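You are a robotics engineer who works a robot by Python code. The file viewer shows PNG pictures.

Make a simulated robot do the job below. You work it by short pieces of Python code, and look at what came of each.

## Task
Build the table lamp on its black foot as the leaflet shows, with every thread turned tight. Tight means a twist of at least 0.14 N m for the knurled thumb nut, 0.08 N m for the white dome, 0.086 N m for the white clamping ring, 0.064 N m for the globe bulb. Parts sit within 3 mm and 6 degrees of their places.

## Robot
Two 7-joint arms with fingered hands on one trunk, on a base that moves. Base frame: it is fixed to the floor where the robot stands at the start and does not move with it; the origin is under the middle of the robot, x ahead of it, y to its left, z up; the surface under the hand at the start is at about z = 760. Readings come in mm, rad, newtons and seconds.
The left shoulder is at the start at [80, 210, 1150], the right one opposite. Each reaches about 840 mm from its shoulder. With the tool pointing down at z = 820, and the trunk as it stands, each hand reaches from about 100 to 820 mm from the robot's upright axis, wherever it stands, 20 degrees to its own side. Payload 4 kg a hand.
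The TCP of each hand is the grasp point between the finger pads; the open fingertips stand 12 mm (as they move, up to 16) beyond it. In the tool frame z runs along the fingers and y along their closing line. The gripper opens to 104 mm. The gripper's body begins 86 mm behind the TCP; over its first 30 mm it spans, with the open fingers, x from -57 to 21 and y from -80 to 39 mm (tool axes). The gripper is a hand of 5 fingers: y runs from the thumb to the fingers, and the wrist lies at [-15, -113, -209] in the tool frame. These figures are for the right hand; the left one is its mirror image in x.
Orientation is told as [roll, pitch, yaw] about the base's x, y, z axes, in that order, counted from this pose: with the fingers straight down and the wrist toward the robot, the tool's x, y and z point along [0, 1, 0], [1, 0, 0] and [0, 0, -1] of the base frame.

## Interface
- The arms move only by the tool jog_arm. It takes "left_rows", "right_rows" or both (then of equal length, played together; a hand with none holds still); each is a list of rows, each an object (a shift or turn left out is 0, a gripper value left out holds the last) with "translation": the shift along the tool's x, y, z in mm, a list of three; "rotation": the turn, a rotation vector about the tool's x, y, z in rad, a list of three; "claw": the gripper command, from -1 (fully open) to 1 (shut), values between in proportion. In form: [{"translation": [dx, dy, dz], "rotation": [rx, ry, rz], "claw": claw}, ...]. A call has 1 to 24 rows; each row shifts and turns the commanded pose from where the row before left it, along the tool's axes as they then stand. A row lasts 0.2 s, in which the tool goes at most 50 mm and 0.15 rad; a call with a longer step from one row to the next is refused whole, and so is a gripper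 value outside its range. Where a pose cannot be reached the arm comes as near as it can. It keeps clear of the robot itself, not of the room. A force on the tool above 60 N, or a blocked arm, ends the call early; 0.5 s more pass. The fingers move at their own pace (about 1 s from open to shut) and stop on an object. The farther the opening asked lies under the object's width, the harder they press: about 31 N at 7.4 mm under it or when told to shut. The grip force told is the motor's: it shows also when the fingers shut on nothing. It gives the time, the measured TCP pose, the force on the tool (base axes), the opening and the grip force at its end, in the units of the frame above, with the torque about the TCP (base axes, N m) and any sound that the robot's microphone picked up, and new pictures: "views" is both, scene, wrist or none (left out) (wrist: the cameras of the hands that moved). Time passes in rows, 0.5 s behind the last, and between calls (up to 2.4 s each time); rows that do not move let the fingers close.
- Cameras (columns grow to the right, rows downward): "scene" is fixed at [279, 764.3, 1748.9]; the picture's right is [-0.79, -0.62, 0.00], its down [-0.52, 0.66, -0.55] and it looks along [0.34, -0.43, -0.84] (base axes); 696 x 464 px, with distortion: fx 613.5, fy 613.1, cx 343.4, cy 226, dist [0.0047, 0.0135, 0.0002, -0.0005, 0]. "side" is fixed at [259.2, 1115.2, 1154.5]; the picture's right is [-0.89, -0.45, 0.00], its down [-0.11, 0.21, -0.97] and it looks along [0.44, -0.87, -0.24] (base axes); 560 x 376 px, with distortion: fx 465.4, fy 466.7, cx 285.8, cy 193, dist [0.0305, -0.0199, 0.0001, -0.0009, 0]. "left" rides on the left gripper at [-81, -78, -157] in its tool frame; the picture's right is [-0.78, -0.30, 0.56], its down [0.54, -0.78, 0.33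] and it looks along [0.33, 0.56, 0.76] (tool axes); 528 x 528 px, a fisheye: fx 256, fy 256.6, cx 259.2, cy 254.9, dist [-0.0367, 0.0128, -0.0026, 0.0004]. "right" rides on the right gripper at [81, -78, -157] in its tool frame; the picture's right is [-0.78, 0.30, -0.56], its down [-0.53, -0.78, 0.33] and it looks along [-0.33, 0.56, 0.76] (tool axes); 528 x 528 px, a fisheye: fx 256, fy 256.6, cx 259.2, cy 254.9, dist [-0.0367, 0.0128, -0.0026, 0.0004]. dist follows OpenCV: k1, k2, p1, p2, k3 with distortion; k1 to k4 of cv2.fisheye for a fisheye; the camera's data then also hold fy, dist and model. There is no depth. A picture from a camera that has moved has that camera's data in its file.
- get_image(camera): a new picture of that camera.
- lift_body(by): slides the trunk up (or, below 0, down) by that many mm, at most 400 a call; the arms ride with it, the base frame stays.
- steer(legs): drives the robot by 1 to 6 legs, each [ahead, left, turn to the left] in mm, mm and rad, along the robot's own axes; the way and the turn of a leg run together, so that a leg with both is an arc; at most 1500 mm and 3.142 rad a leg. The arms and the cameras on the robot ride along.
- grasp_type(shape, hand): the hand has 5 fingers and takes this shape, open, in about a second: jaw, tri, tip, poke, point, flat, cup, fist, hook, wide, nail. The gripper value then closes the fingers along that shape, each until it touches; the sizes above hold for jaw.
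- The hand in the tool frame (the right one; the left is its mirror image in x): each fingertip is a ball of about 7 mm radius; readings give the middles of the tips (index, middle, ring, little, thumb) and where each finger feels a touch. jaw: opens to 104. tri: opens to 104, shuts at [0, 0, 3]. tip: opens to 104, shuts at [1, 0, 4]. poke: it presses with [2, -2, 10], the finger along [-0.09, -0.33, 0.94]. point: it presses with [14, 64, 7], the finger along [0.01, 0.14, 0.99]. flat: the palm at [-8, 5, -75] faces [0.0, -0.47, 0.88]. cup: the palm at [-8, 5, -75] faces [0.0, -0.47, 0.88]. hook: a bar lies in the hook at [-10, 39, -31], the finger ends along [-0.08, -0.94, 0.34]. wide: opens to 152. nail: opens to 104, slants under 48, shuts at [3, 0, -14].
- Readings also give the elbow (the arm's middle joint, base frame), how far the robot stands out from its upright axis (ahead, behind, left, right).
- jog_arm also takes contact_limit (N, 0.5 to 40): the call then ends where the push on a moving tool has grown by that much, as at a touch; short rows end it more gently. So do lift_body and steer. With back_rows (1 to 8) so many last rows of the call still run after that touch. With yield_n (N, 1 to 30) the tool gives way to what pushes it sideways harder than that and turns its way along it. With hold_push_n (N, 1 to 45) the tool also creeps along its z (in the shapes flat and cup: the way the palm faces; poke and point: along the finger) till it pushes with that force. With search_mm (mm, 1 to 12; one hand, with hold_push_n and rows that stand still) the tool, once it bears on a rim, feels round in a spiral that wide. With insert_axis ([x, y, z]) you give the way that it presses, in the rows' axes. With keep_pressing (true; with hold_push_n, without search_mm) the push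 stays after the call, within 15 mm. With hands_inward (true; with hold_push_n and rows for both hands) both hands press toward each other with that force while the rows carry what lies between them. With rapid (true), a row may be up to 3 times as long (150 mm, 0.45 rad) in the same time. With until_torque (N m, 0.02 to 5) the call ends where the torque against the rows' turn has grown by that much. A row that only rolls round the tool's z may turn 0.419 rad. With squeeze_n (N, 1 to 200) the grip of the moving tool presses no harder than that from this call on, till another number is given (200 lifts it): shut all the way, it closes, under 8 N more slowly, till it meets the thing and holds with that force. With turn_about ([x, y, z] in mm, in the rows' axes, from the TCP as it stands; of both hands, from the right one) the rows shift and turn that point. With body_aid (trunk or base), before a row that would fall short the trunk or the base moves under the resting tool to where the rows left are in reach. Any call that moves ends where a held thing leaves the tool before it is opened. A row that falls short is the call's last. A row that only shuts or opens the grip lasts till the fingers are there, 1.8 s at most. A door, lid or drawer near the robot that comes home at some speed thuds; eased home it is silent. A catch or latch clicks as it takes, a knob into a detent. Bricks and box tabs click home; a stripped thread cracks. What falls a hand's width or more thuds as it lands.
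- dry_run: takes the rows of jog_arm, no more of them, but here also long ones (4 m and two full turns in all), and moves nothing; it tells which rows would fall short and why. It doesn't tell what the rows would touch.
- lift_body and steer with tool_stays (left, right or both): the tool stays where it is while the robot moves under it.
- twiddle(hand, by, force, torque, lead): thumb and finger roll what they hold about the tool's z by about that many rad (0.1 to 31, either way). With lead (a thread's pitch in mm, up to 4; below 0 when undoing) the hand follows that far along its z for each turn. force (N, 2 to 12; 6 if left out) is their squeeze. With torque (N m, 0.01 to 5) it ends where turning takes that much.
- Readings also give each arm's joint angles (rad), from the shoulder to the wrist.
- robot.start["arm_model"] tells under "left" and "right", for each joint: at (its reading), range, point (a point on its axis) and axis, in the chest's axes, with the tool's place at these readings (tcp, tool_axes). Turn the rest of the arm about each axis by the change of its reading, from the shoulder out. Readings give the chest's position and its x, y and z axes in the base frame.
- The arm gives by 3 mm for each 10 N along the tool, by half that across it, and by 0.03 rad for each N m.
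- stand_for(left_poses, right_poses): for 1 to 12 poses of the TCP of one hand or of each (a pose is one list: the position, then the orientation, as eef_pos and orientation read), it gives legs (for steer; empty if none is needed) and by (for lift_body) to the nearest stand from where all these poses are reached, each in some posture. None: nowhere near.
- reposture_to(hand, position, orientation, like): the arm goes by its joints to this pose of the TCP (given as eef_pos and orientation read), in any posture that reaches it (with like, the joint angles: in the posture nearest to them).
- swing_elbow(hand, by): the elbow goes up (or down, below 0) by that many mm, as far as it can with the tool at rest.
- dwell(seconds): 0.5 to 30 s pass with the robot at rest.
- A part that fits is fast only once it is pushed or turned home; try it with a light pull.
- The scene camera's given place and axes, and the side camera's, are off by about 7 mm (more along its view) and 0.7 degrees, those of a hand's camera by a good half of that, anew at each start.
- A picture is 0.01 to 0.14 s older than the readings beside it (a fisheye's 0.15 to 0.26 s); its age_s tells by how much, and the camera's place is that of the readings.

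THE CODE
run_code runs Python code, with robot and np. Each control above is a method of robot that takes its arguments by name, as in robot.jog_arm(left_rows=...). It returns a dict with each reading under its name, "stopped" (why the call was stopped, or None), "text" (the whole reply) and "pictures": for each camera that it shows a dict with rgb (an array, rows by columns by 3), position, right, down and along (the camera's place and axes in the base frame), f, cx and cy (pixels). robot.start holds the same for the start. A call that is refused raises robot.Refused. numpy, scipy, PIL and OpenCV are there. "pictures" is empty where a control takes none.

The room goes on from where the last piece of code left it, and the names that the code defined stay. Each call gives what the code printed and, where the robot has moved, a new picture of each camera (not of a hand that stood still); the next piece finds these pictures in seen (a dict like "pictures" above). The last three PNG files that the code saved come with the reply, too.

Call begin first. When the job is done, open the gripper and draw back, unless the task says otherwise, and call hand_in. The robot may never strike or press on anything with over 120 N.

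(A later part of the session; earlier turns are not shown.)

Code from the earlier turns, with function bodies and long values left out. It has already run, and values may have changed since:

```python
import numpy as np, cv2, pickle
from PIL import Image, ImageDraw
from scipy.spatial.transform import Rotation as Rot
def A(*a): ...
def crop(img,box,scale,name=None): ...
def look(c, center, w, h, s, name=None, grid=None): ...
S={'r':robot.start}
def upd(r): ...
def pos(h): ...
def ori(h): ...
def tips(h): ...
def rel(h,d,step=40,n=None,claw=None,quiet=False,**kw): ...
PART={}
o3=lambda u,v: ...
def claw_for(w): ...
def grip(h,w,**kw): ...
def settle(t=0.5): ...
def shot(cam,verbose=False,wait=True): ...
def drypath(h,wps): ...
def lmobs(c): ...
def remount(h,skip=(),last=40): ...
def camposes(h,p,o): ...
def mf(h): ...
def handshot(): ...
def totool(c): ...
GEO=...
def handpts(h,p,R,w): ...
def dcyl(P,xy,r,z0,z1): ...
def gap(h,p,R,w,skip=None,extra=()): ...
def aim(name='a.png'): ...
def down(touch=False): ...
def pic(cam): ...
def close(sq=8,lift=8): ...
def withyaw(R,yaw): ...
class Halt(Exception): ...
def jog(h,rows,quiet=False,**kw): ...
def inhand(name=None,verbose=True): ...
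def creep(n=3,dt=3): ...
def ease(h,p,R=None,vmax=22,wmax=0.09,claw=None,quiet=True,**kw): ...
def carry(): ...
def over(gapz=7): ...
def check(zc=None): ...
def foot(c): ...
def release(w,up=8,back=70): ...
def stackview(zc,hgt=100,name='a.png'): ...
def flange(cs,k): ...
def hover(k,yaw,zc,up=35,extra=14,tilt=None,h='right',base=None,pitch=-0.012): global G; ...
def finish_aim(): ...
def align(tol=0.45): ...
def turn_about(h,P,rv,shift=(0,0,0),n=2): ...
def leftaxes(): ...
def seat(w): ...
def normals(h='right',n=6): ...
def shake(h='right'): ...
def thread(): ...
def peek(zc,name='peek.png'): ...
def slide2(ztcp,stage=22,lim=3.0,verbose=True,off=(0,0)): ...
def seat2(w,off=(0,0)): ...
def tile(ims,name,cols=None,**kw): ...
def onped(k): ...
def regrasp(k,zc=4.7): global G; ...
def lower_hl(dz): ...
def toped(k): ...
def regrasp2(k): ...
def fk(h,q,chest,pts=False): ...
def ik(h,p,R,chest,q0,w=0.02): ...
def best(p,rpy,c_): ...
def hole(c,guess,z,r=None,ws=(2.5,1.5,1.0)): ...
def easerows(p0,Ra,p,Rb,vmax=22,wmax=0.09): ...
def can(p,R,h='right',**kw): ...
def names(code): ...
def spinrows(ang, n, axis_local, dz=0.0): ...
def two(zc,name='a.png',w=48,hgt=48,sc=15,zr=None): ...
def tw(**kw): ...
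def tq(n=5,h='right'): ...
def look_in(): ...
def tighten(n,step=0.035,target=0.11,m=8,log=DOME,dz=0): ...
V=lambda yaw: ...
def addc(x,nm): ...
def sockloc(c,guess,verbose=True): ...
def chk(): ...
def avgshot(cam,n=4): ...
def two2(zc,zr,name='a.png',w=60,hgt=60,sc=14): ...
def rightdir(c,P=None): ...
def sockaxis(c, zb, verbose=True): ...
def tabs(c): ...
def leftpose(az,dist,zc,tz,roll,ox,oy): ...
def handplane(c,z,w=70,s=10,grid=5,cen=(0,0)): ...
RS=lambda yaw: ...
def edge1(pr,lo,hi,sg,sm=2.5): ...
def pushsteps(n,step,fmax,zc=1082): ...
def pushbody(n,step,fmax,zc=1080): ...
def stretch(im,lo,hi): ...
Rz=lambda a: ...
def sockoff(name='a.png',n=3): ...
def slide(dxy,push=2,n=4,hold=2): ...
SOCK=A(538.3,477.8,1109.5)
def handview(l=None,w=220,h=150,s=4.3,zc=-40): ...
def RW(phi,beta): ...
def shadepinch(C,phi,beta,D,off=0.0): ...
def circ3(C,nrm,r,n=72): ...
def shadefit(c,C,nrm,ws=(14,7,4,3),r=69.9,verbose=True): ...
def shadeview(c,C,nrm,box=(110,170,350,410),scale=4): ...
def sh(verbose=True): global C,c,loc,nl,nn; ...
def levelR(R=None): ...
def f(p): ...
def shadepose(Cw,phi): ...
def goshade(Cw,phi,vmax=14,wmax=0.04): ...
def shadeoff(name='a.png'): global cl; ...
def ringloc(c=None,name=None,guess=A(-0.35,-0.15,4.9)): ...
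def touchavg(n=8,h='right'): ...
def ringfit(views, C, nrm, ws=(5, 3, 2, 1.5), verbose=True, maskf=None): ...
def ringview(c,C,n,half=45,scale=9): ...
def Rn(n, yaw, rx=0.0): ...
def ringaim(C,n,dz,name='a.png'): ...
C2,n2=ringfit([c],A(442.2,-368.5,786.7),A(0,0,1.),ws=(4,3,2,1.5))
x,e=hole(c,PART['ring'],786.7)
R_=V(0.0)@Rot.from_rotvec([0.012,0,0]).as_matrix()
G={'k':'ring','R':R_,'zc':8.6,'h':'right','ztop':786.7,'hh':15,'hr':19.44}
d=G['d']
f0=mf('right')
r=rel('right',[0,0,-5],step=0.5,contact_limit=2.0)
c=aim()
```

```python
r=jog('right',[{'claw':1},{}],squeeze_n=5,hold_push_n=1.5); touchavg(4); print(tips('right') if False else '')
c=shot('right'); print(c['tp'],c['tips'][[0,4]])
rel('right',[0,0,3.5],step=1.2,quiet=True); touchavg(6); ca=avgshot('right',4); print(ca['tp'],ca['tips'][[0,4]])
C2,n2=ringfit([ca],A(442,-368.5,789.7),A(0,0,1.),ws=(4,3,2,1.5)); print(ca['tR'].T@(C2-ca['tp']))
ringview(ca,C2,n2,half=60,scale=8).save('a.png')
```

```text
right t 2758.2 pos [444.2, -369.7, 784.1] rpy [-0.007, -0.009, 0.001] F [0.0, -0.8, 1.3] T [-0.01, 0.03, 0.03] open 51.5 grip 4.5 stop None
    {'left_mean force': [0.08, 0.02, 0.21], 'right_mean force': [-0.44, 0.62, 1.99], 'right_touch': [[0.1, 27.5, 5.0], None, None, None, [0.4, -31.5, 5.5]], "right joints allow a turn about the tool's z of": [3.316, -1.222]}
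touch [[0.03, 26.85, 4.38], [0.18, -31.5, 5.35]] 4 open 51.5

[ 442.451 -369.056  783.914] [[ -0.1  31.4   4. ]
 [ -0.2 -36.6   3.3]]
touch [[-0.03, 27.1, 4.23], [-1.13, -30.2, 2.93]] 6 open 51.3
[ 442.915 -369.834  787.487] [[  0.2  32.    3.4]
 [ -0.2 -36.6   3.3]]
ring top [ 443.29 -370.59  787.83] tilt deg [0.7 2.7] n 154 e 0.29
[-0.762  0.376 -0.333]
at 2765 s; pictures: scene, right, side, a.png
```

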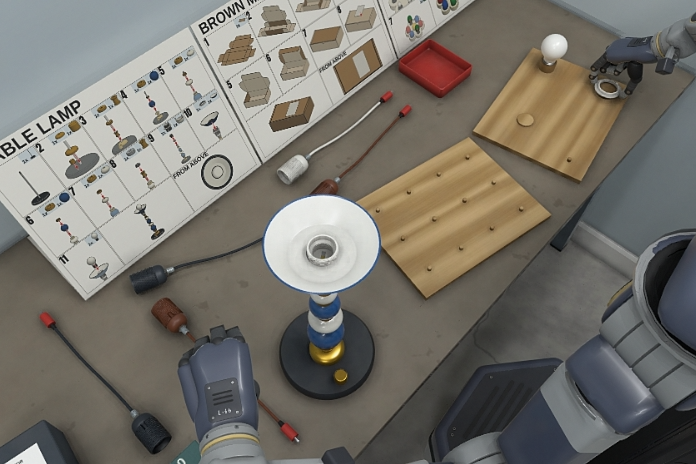

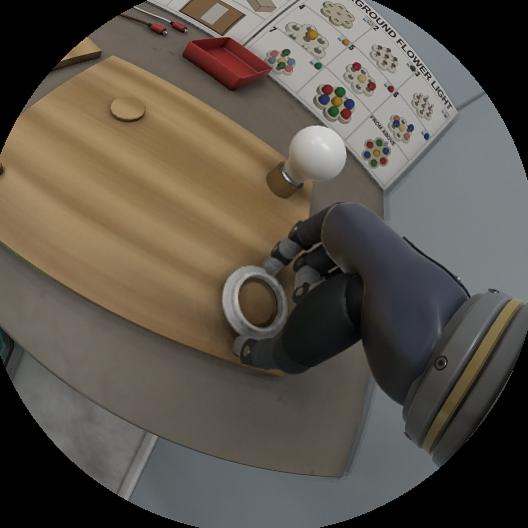

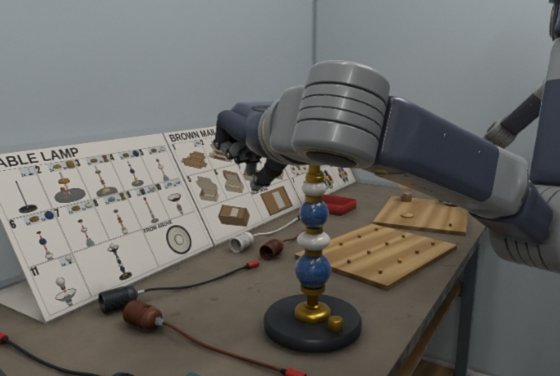

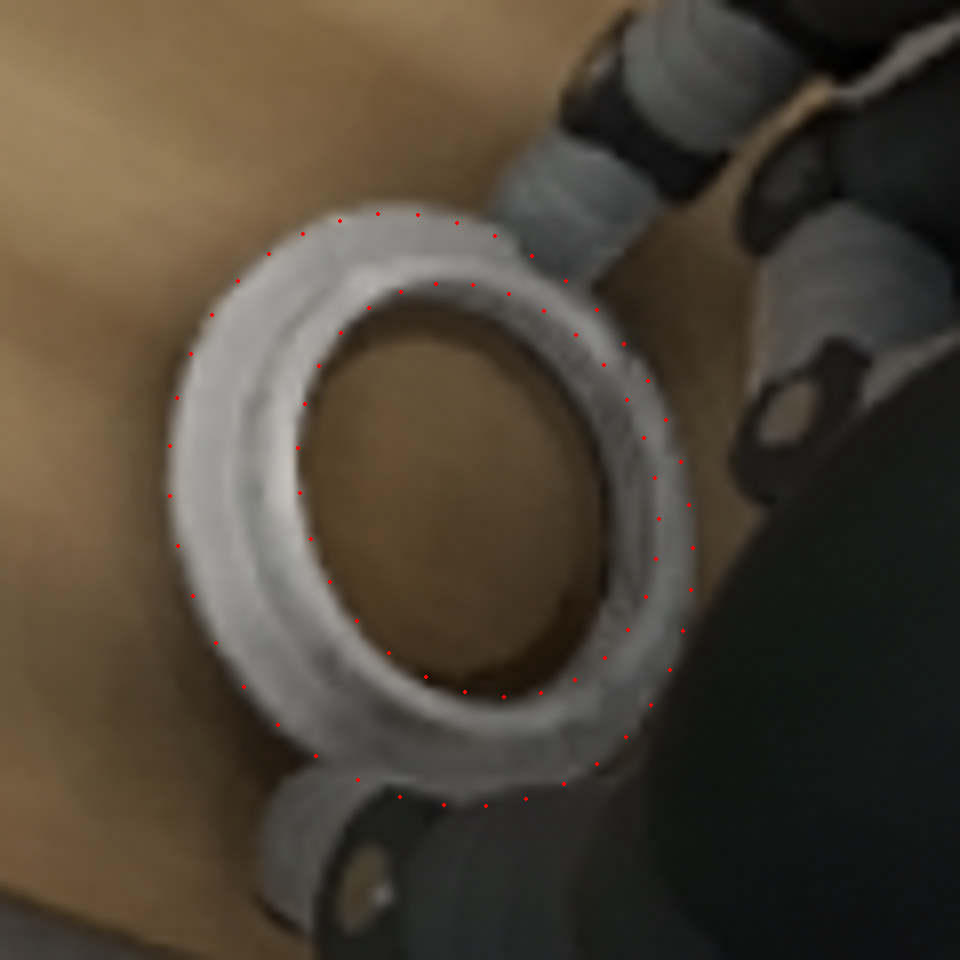

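```python
for i in range(2):
    upd(robot.dwell(seconds=28)); touchavg(8)
shake(); touchavg(8); shake(); touchavg(8)
cb=avgshot('right',4); box=(200,245,310,365)
dif=np.clip(128+3*(cb['rgb'].astype(float)-ca['rgb']),0,255).astype(np.uint8)
tile([crop(ca,box,5),crop(cb,box,5),Image.fromarray(dif[box[1]:box[3],box[0]:box[2]]).resize((550,600),Image.BICUBIC)],'a.png')
```

```text
touch [[0.05, 26.74, 3.81], [-0.89, -30.08, 2.99]] 8 open 51.78
touch [[0.09, 27.22, 4.18], [-0.79, -29.85, 3.0]] 8 open 51.6
touch [[0.06, 26.94, 3.8], [-1.08, -29.94, 3.16]] 8 open 51.6
touch [[0.16, 26.98, 4.11], [-0.95, -29.88, 3.22]] 8 open 51.6
at 2841 s; pictures: scene, side, a.png
```

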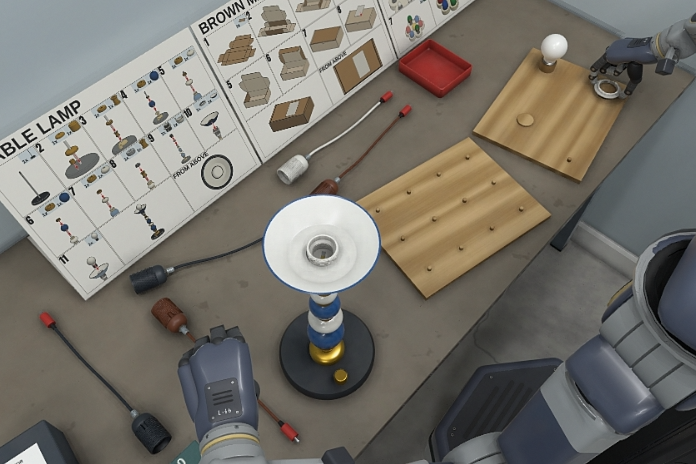

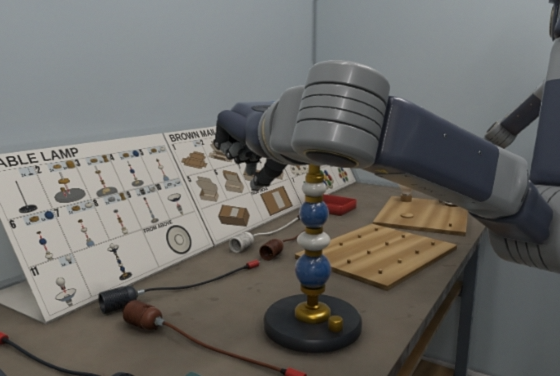

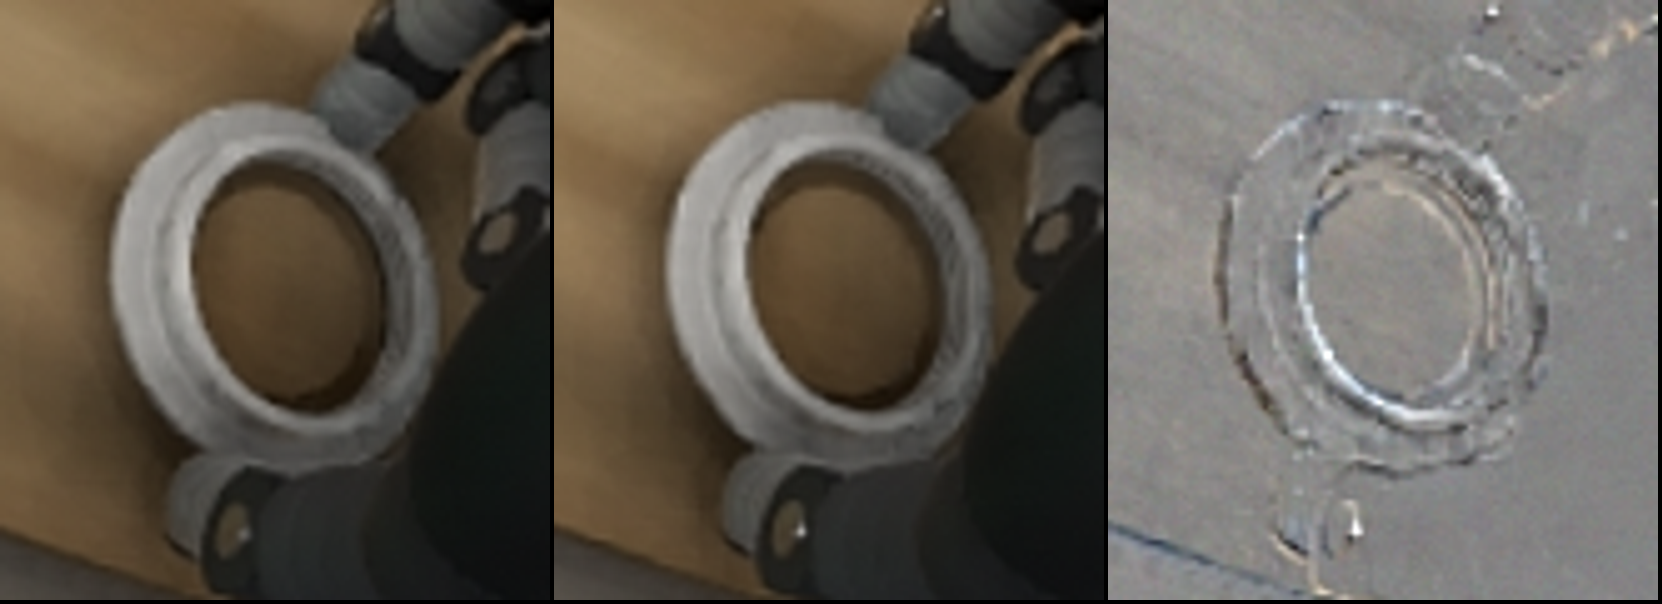

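```python
r=ease('left',pos('left')+A(0,8,90),ori('left'),quiet=False); print(r['left_elbow'],r['chest position'])
l=avgshot('left',3); look(l,A(SOCK[0],SOCK[1],1110),180,120,6,name='a.png',grid=10); touchavg(3)
```

```text
left t 2843.7 pos [558.5, 633.6, 1129.2] rpy [0.003, -0.698, -0.651] F [-0.1, -0.1, -0.2] T [0.0, -0.02, 0.0] open 7.7 grip 0.0 stop None
    {'right_touch': [[-0.1, 27.2, 3.7], None, None, None, [-1.3, -29.5, 3.3]], "left joints allow a turn about the tool's z of": [2.094, -3.665]}
[249.2, 588.5, 1024.5] [107.1, 212.3, 1263.6]
touch [[0.07, 26.93, 3.77], [-1.2, -29.87, 3.17]] 3 open 51.6
at 2846 s; pictures: scene, left, side, a.png
```

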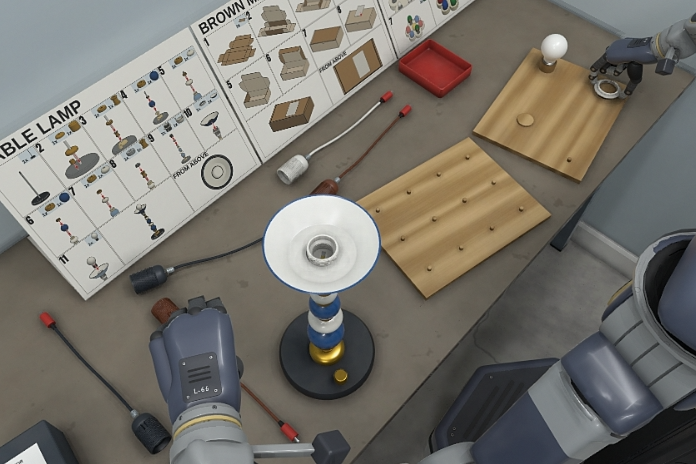

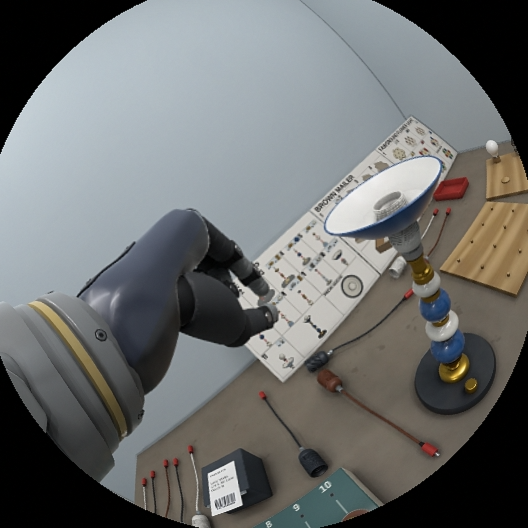

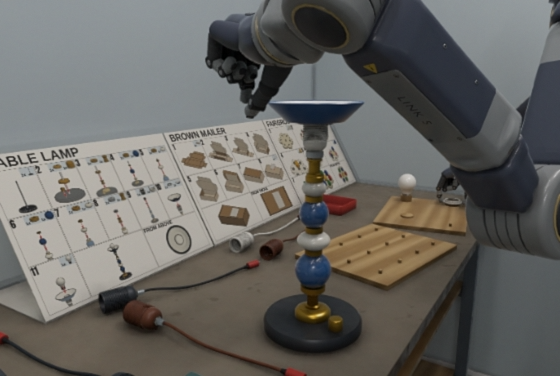

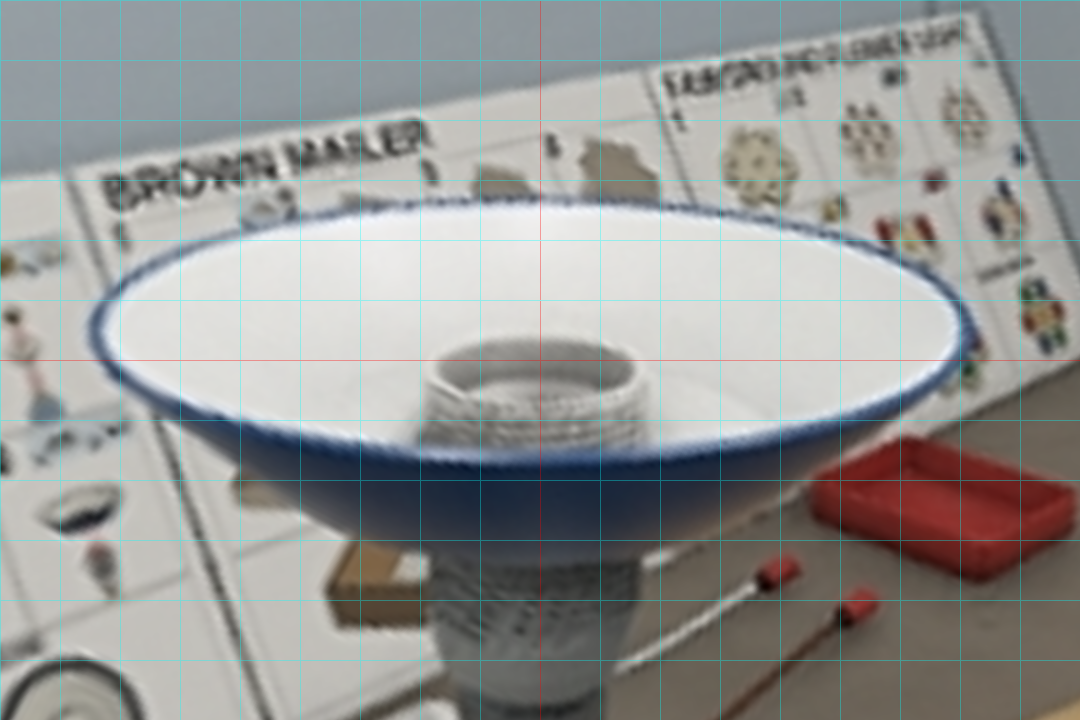

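```python
RX=Rot.from_rotvec([-0.008,0,0]).as_matrix()
rel('right',[0,0,14],step=3,quiet=True)
ease('right',[450,-330,835],V(-0.1)@RX,vmax=18)
for p_,y_ in (([510,-120,840],-0.2),([570,100,850],0.1),([560,290,900],0.6)):
    r=ease('right',p_,V(y_)@RX,vmax=22,wmax=0.06); chk(); print(r.get('right_touch'),r['right_elbow'])
touchavg(4)
```

```text
[ 511.  -121.   841.2] [0.006, -0.013, -0.205] open 51.3 5.3
[[-0.5, 26.5, 3.5], None, None, None, [-0.9, -29.4, 2.9]] [230.2, -293.8, 1231.5]
[568.5 100.4 850.6] [-0.001, -0.013, 0.099] open 51.3 4.8
[[-0.5, 26.9, 4.6], None, None, None, [-1.2, -29.7, 2.8]] [390.9, -195.7, 1169.0]
[559.9 289.6 899.1] [-0.002, -0.012, 0.601] open 51.3 5.6
[[0.4, 27.5, 3.7], None, None, None, [-1.2, -28.9, 2.9]] [469.1, -72.0, 1203.4]
touch [[0.05, 27.15, 3.7], [-1.12, -28.72, 3.0]] 4 open 51.3
at 2862 s; pictures: scene, right, side
```

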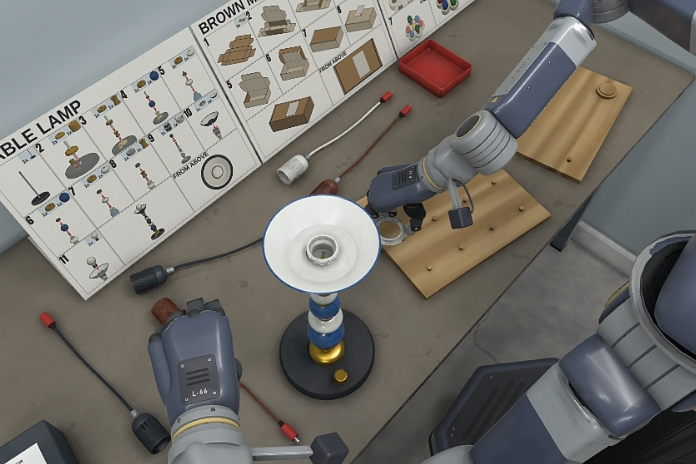

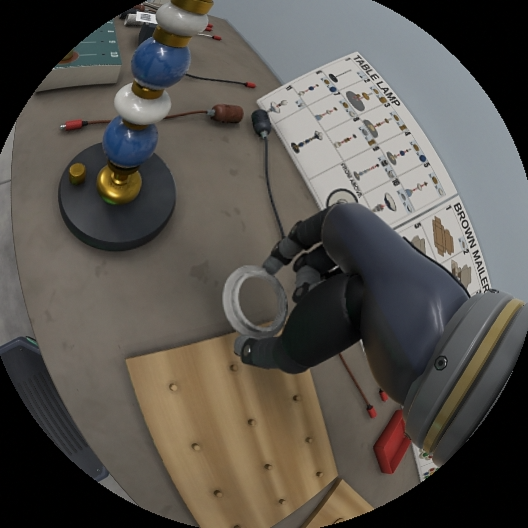

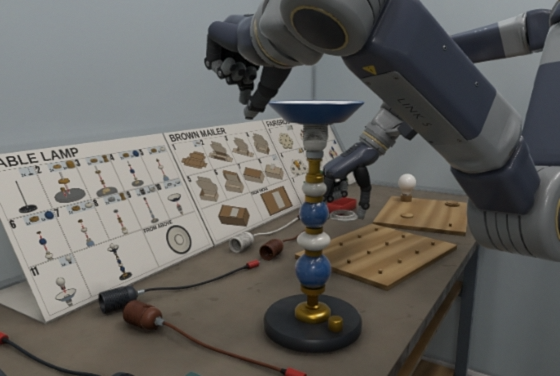

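```python
r=ease('right',[560,295,1160],V(0.7)@RX,vmax=20); chk(); print(r.get('right_touch'))
r=ease('right',[SOCK[0],SOCK[1],1150],V(0.75)@RX,vmax=18); chk(); print(r.get('right_touch'),r['right_elbow'],r['right_joint angles'])
r=ease('right',[SOCK[0],SOCK[1],1128],V(0.75)@RX,vmax=10); chk()
c=avgshot('right',4); l=avgshot('left',4)
g=c['tp']+c['tR']@A(-0.4,-1.3,-2.3); C2,n2=ringfit([c],g,A(0,0,1.),ws=(4,3,2,1.5)); print(c['tp'],c['tR'].T@(C2-c['tp']))
tile([ringview(c,C2,n2,half=55,scale=7),look(l,A(SOCK[0],SOCK[1],1118),120,90,8.5,grid=10)],'a.png')
```

```text
[ 559.3  296.3 1159.3] [0.005, -0.008, 0.702] open 51.2 4.8
[[-0.2, 26.4, 3.9], None, None, None, [-1.6, -29.9, 2.3]]
[ 538.6  477.1 1148.8] [-0.004, -0.014, 0.748] open 51.2 4.9
[[-0.1, 26.8, 4.5], None, None, None, [-1.5, -28.5, 3.1]] [465.2, 85.6, 1336.9] [-0.349, 1.81, -1.578, 1.162, 1.311, -1.196, 0.846]
[ 539.1  478.6 1128.8] [-0.004, -0.014, 0.748] open 51.2 4.7
ring top [ 541.97  477.95 1125.75] tilt deg [-1.4 -1.8] n 112 e 0.32
[ 538.611  477.766 1128.876] [-2.153  2.529  3.169]
at 2873 s; pictures: scene, right, side, a.png
```

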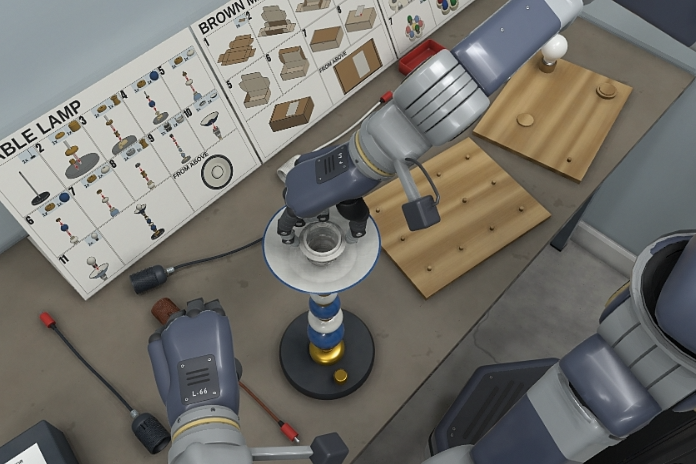

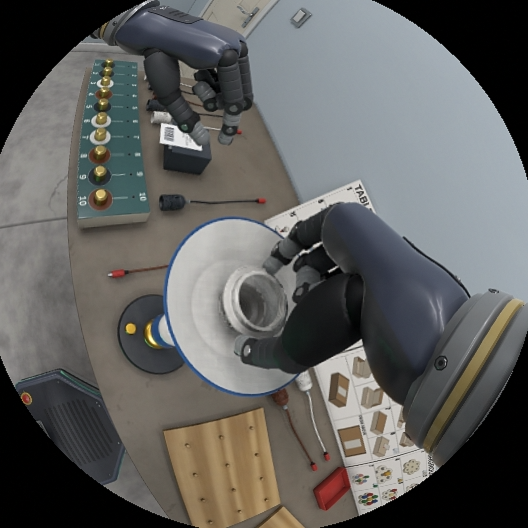

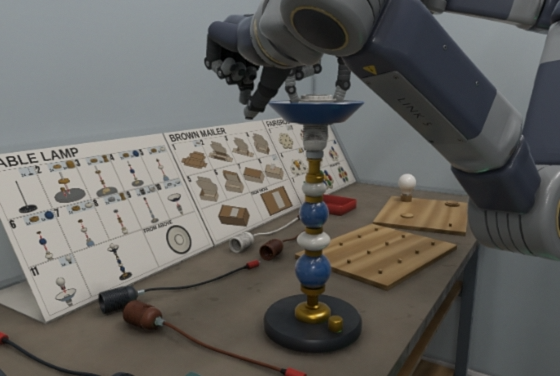

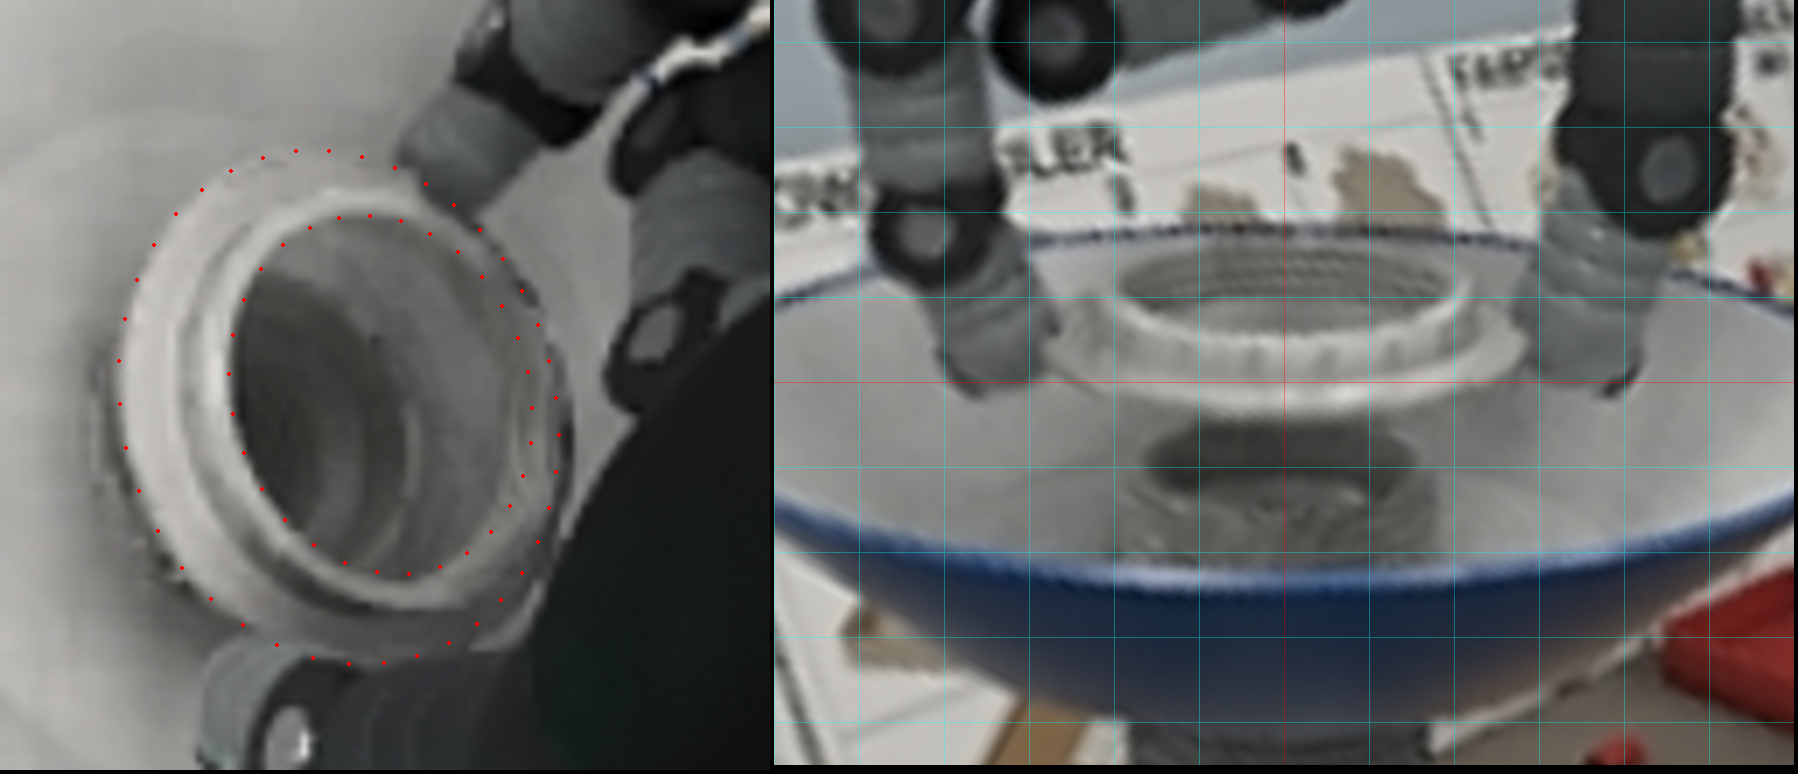

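```python
R=ori('right'); rel('right',R[:,1]*1.1+A(0,0,-9),step=2,quiet=True); Tb,Fb=tq(6); print(Tb.round(3),Fb.round(2))
def both(zc=1110,name='a.png'):
    c=avgshot('right',4); l=avgshot('left',4); print('tp',c['tp'].round(2),'rp',pos('right'))
    tile([crop(c,(195,245,315,365),6),look(l,A(SOCK[0],SOCK[1],zc),100,72,10,grid=10)],name); return c,l
c,l=both()
r=rel('right',[0,0,-12],step=0.6,contact_limit=1.5); print(mf('right')-Fb)
c,l=both(name='b.png')
```

```text
[-0.005 -0.012  0.01 ] [-0.01 -0.1  -0.02]
tp [ 539.03  478.95 1119.93] rp [ 541.2  478.8 1120.7]
right t 2882.5 pos [541.0, 479.7, 1107.9] rpy [-0.004, -0.014, 0.748] F [-1.0, -1.6, 0.1] T [-0.01, 0.0, -0.01] open 51.1 grip 5.2 stop None
    {'right_touch': [[0.4, 27.0, 4.4], None, None, None, [-0.8, -29.6, 2.0]], "right joints allow a turn about the tool's z of": [1.396, -1.571]}
[ 0.23  -1.622 -0.223]
tp [ 539.62  479.37 1107.49] rp [ 541.   479.8 1108. ]
at 2884 s; pictures: scene, right, side, a.png, b.png
```

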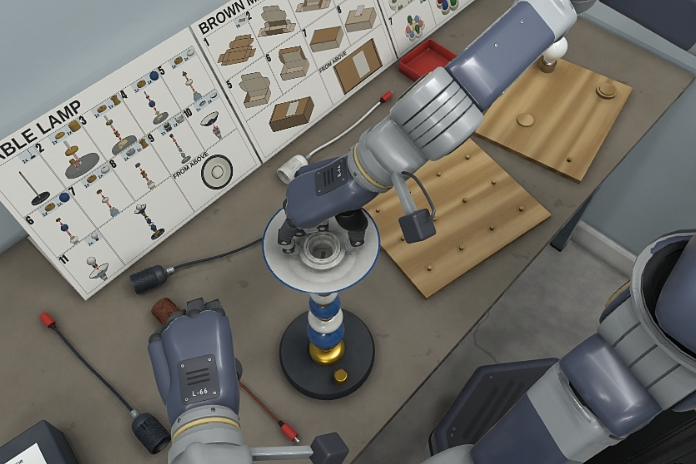

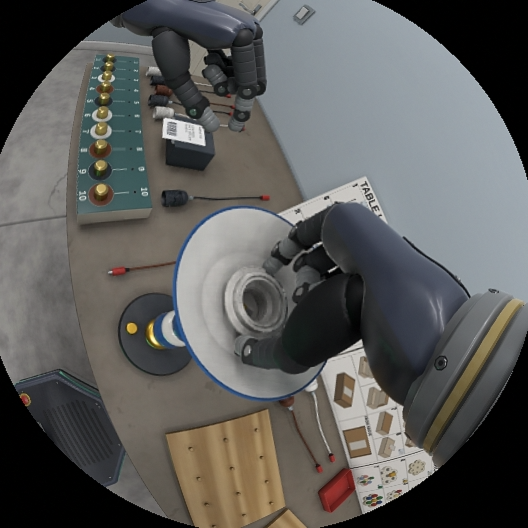

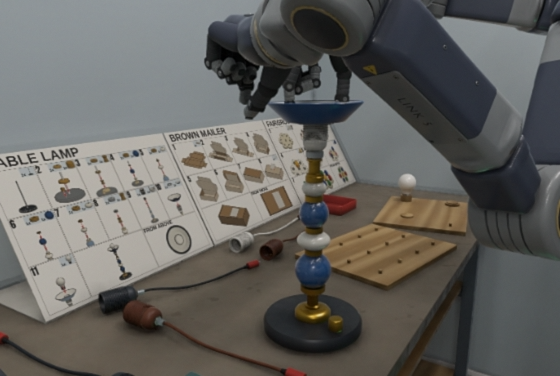

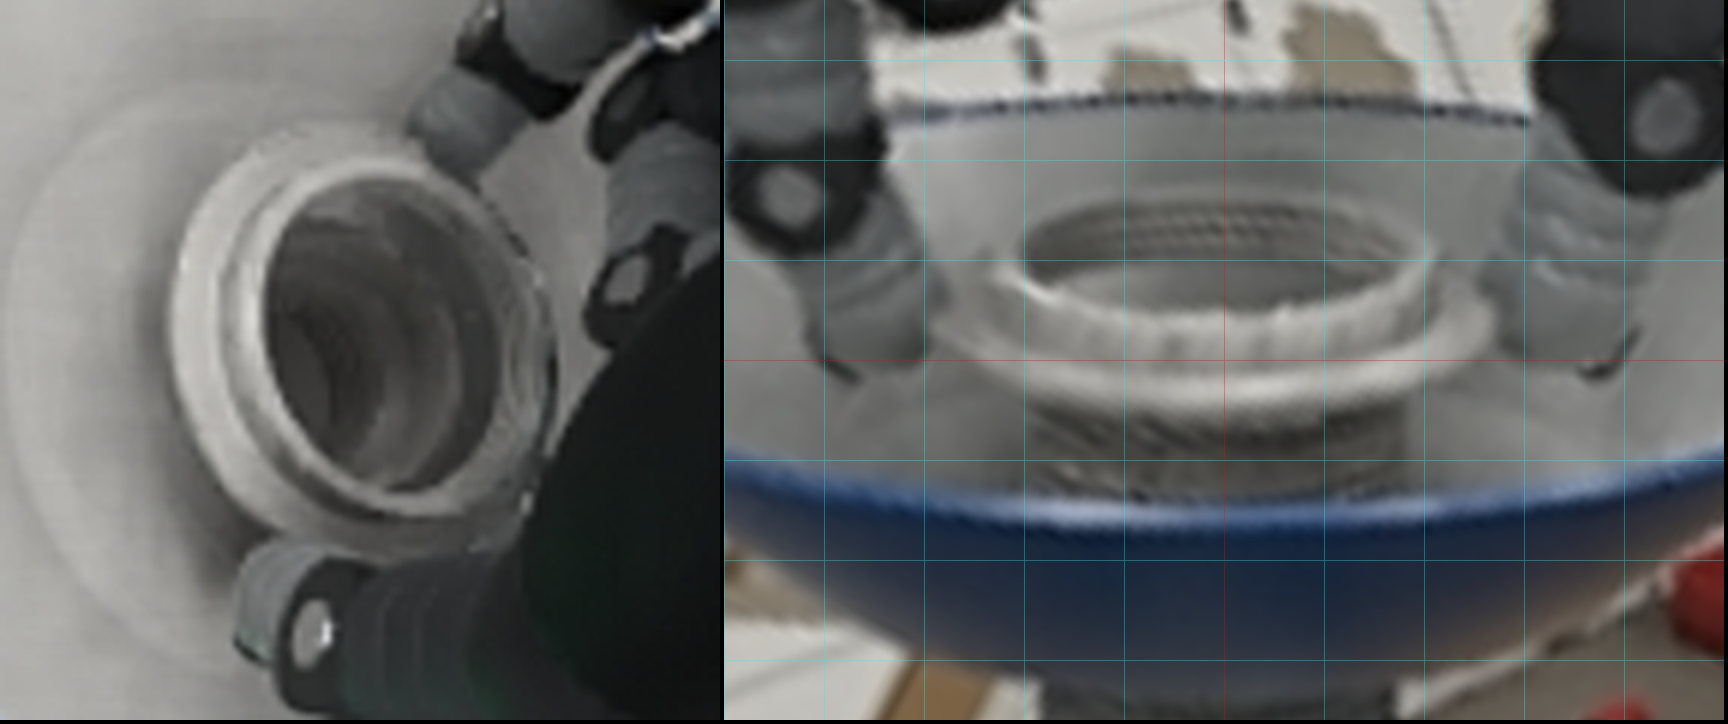

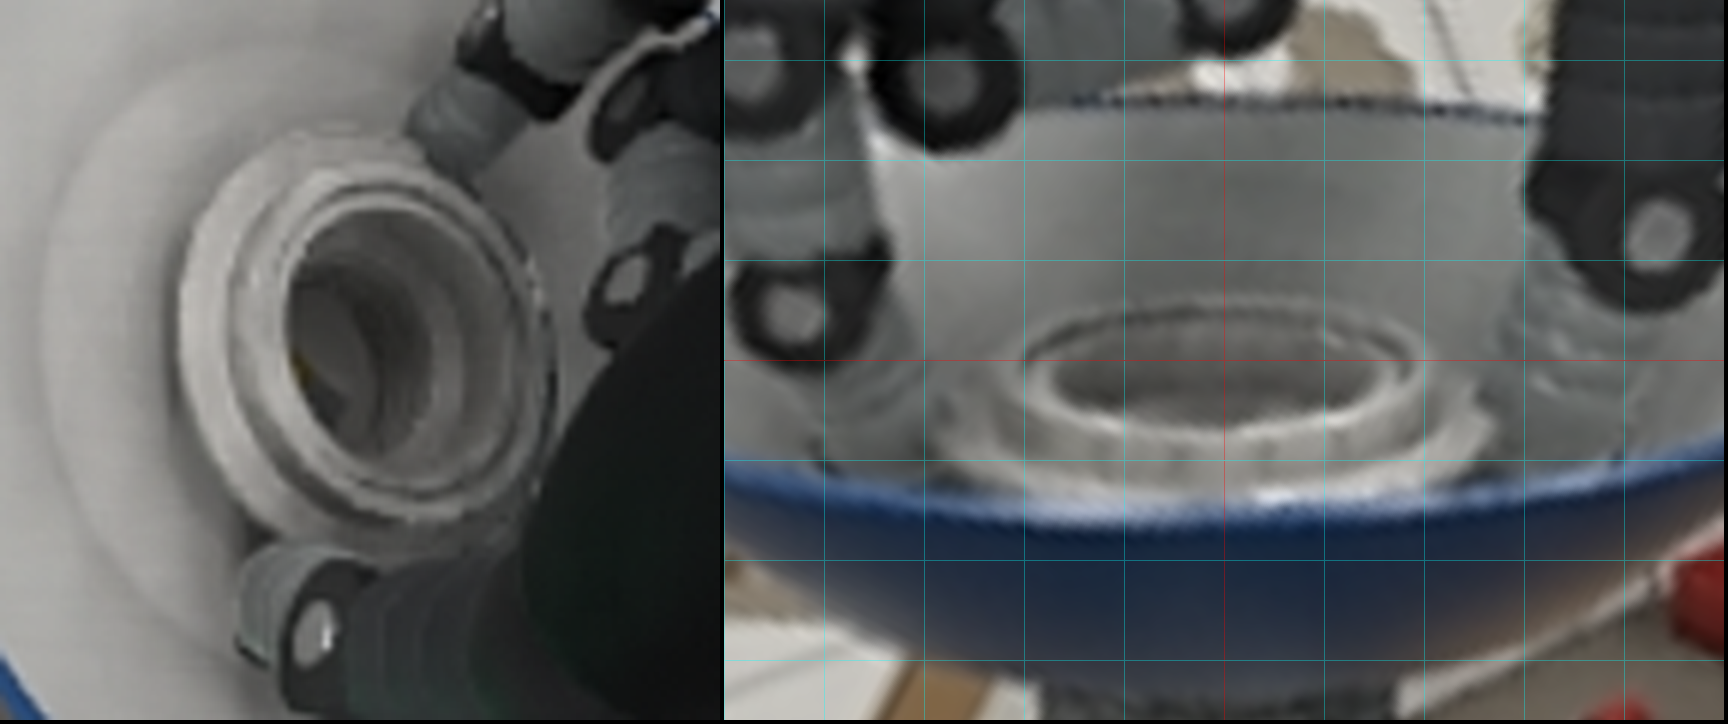

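```python
r=rel('right',[-0.2,-0.9,0],n=2,quiet=True); T,F=tq(4); print(pos('right'),(F-Fb).round(2))
r=rel('right',[0,0,-3],step=0.4,contact_limit=1.2); T,F=tq(4); print(pos('right'),(F-Fb).round(2),(T-Tb).round(3)); touchavg(4)
c,l=both()
```

```text
[ 539.6  477.9 1108.6] [ 0.64  0.23 -0.15]
right t 2889.1 pos [539.2, 479.3, 1107.8] rpy [-0.004, -0.016, 0.748] F [0.5, 0.4, 2.2] T [0.02, 0.01, 0.0] open 51.8 grip 4.9 stop stopped in row 5 (right hand): the force on the tool changed by as much as was asked; the commanded pose now lies on the row's line, as far along as the tool got
    {'right_touch': [[1.4, 28.0, 3.9], None, None, None, [-1.5, -29.5, 3.8]], "right joints allow a turn about the tool's z of": [1.396, -1.571], 'stopped in row 5 (right hand)': "the force on the tool changed by as much as was asked; the commanded pose now lies on the row's line, as far along as the tool got"}
[ 539.2  479.  1107.9] [0.89 0.04 1.95] [ 0.023  0.007 -0.025]
touch [[0.92, 28.08, 3.92], [0.15, -29.42, 3.68]] 4 open 52.3
tp [ 539.1   477.44 1107.41] rp [ 539.2  479.1 1107.9]
at 2894 s; pictures: scene, side, a.png
```

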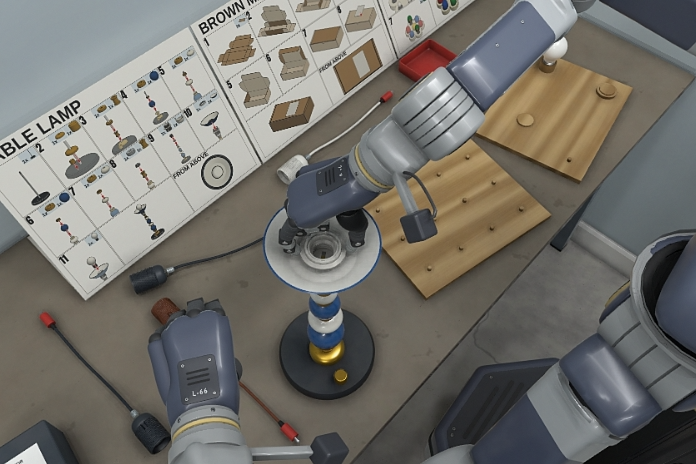

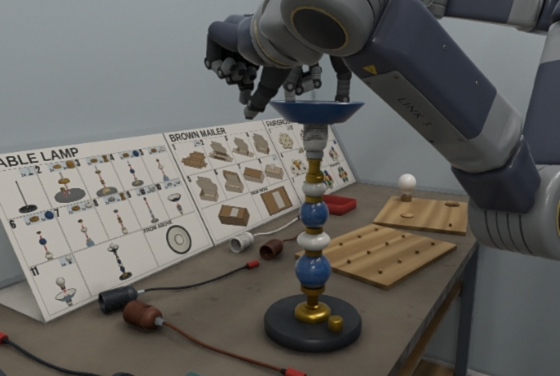

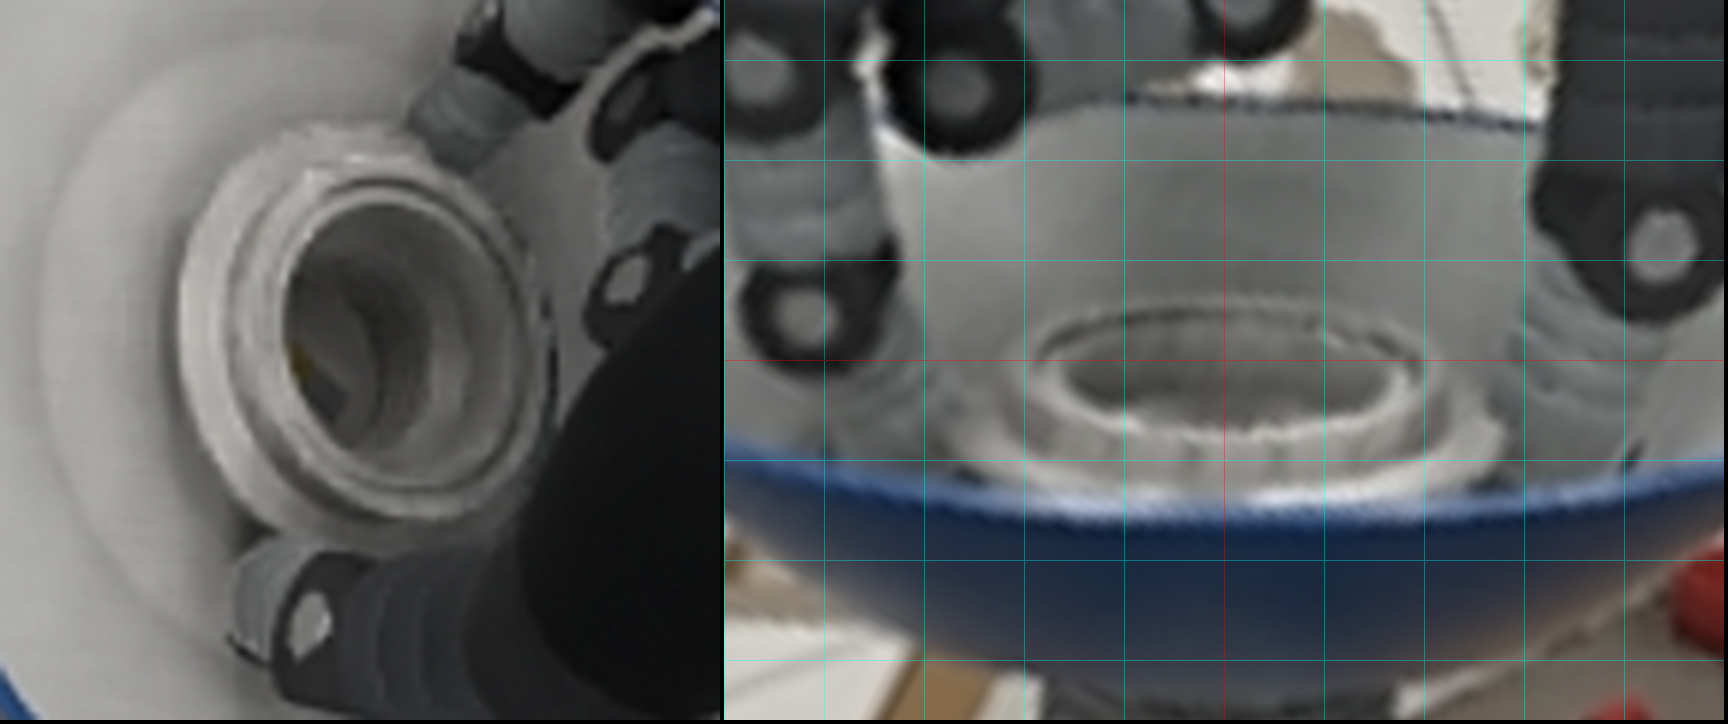

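```python
rel('right',[0,0,1.0],n=1,quiet=True); r=grip('right',60); rel('right',[0,0,16],step=3,contact_limit=2,quiet=True)
r=ease('left',pos('left')+A(0,0,50),ori('left'))
c,l=both(zc=1105)
x,e=foot(c); print('foot',x,e); C,nrm,_,_=shadefit(c,A(SOCK[0],SOCK[1],1121),A(0,0,1.),r=69.6)
```

```text
right t 2895.6 pos [539.5, 478.7, 1108.5] rpy [-0.004, -0.014, 0.748] F [0.0, 0.2, 0.4] T [-0.03, 0.0, 0.02] open 60.7 grip 0.2 stop None
    {'left_mean force': [-0.14, 0.06, -0.09], 'right_mean force': [0.68, 0.04, 0.41], 'right_touch': [None, None, None, None, [2.8, -43.2, 12.6]], "right joints allow a turn about the tool's z of": [1.396, -1.571]}
tp [ 539.9   476.63 1124.93] rp [ 539.9  476.4 1126.2]
foot [539.555 479.032 778.5    79.629] 0.26272317380927745
shade [ 539.3  475.5 1120.5] tilt deg [-0. -2.] n 78 e 0.06 local [-0.4 -1.3  4.4] [-0.029 -0.01  -1.   ]
at 2900 s; pictures: scene, right, left, side, a.png
```

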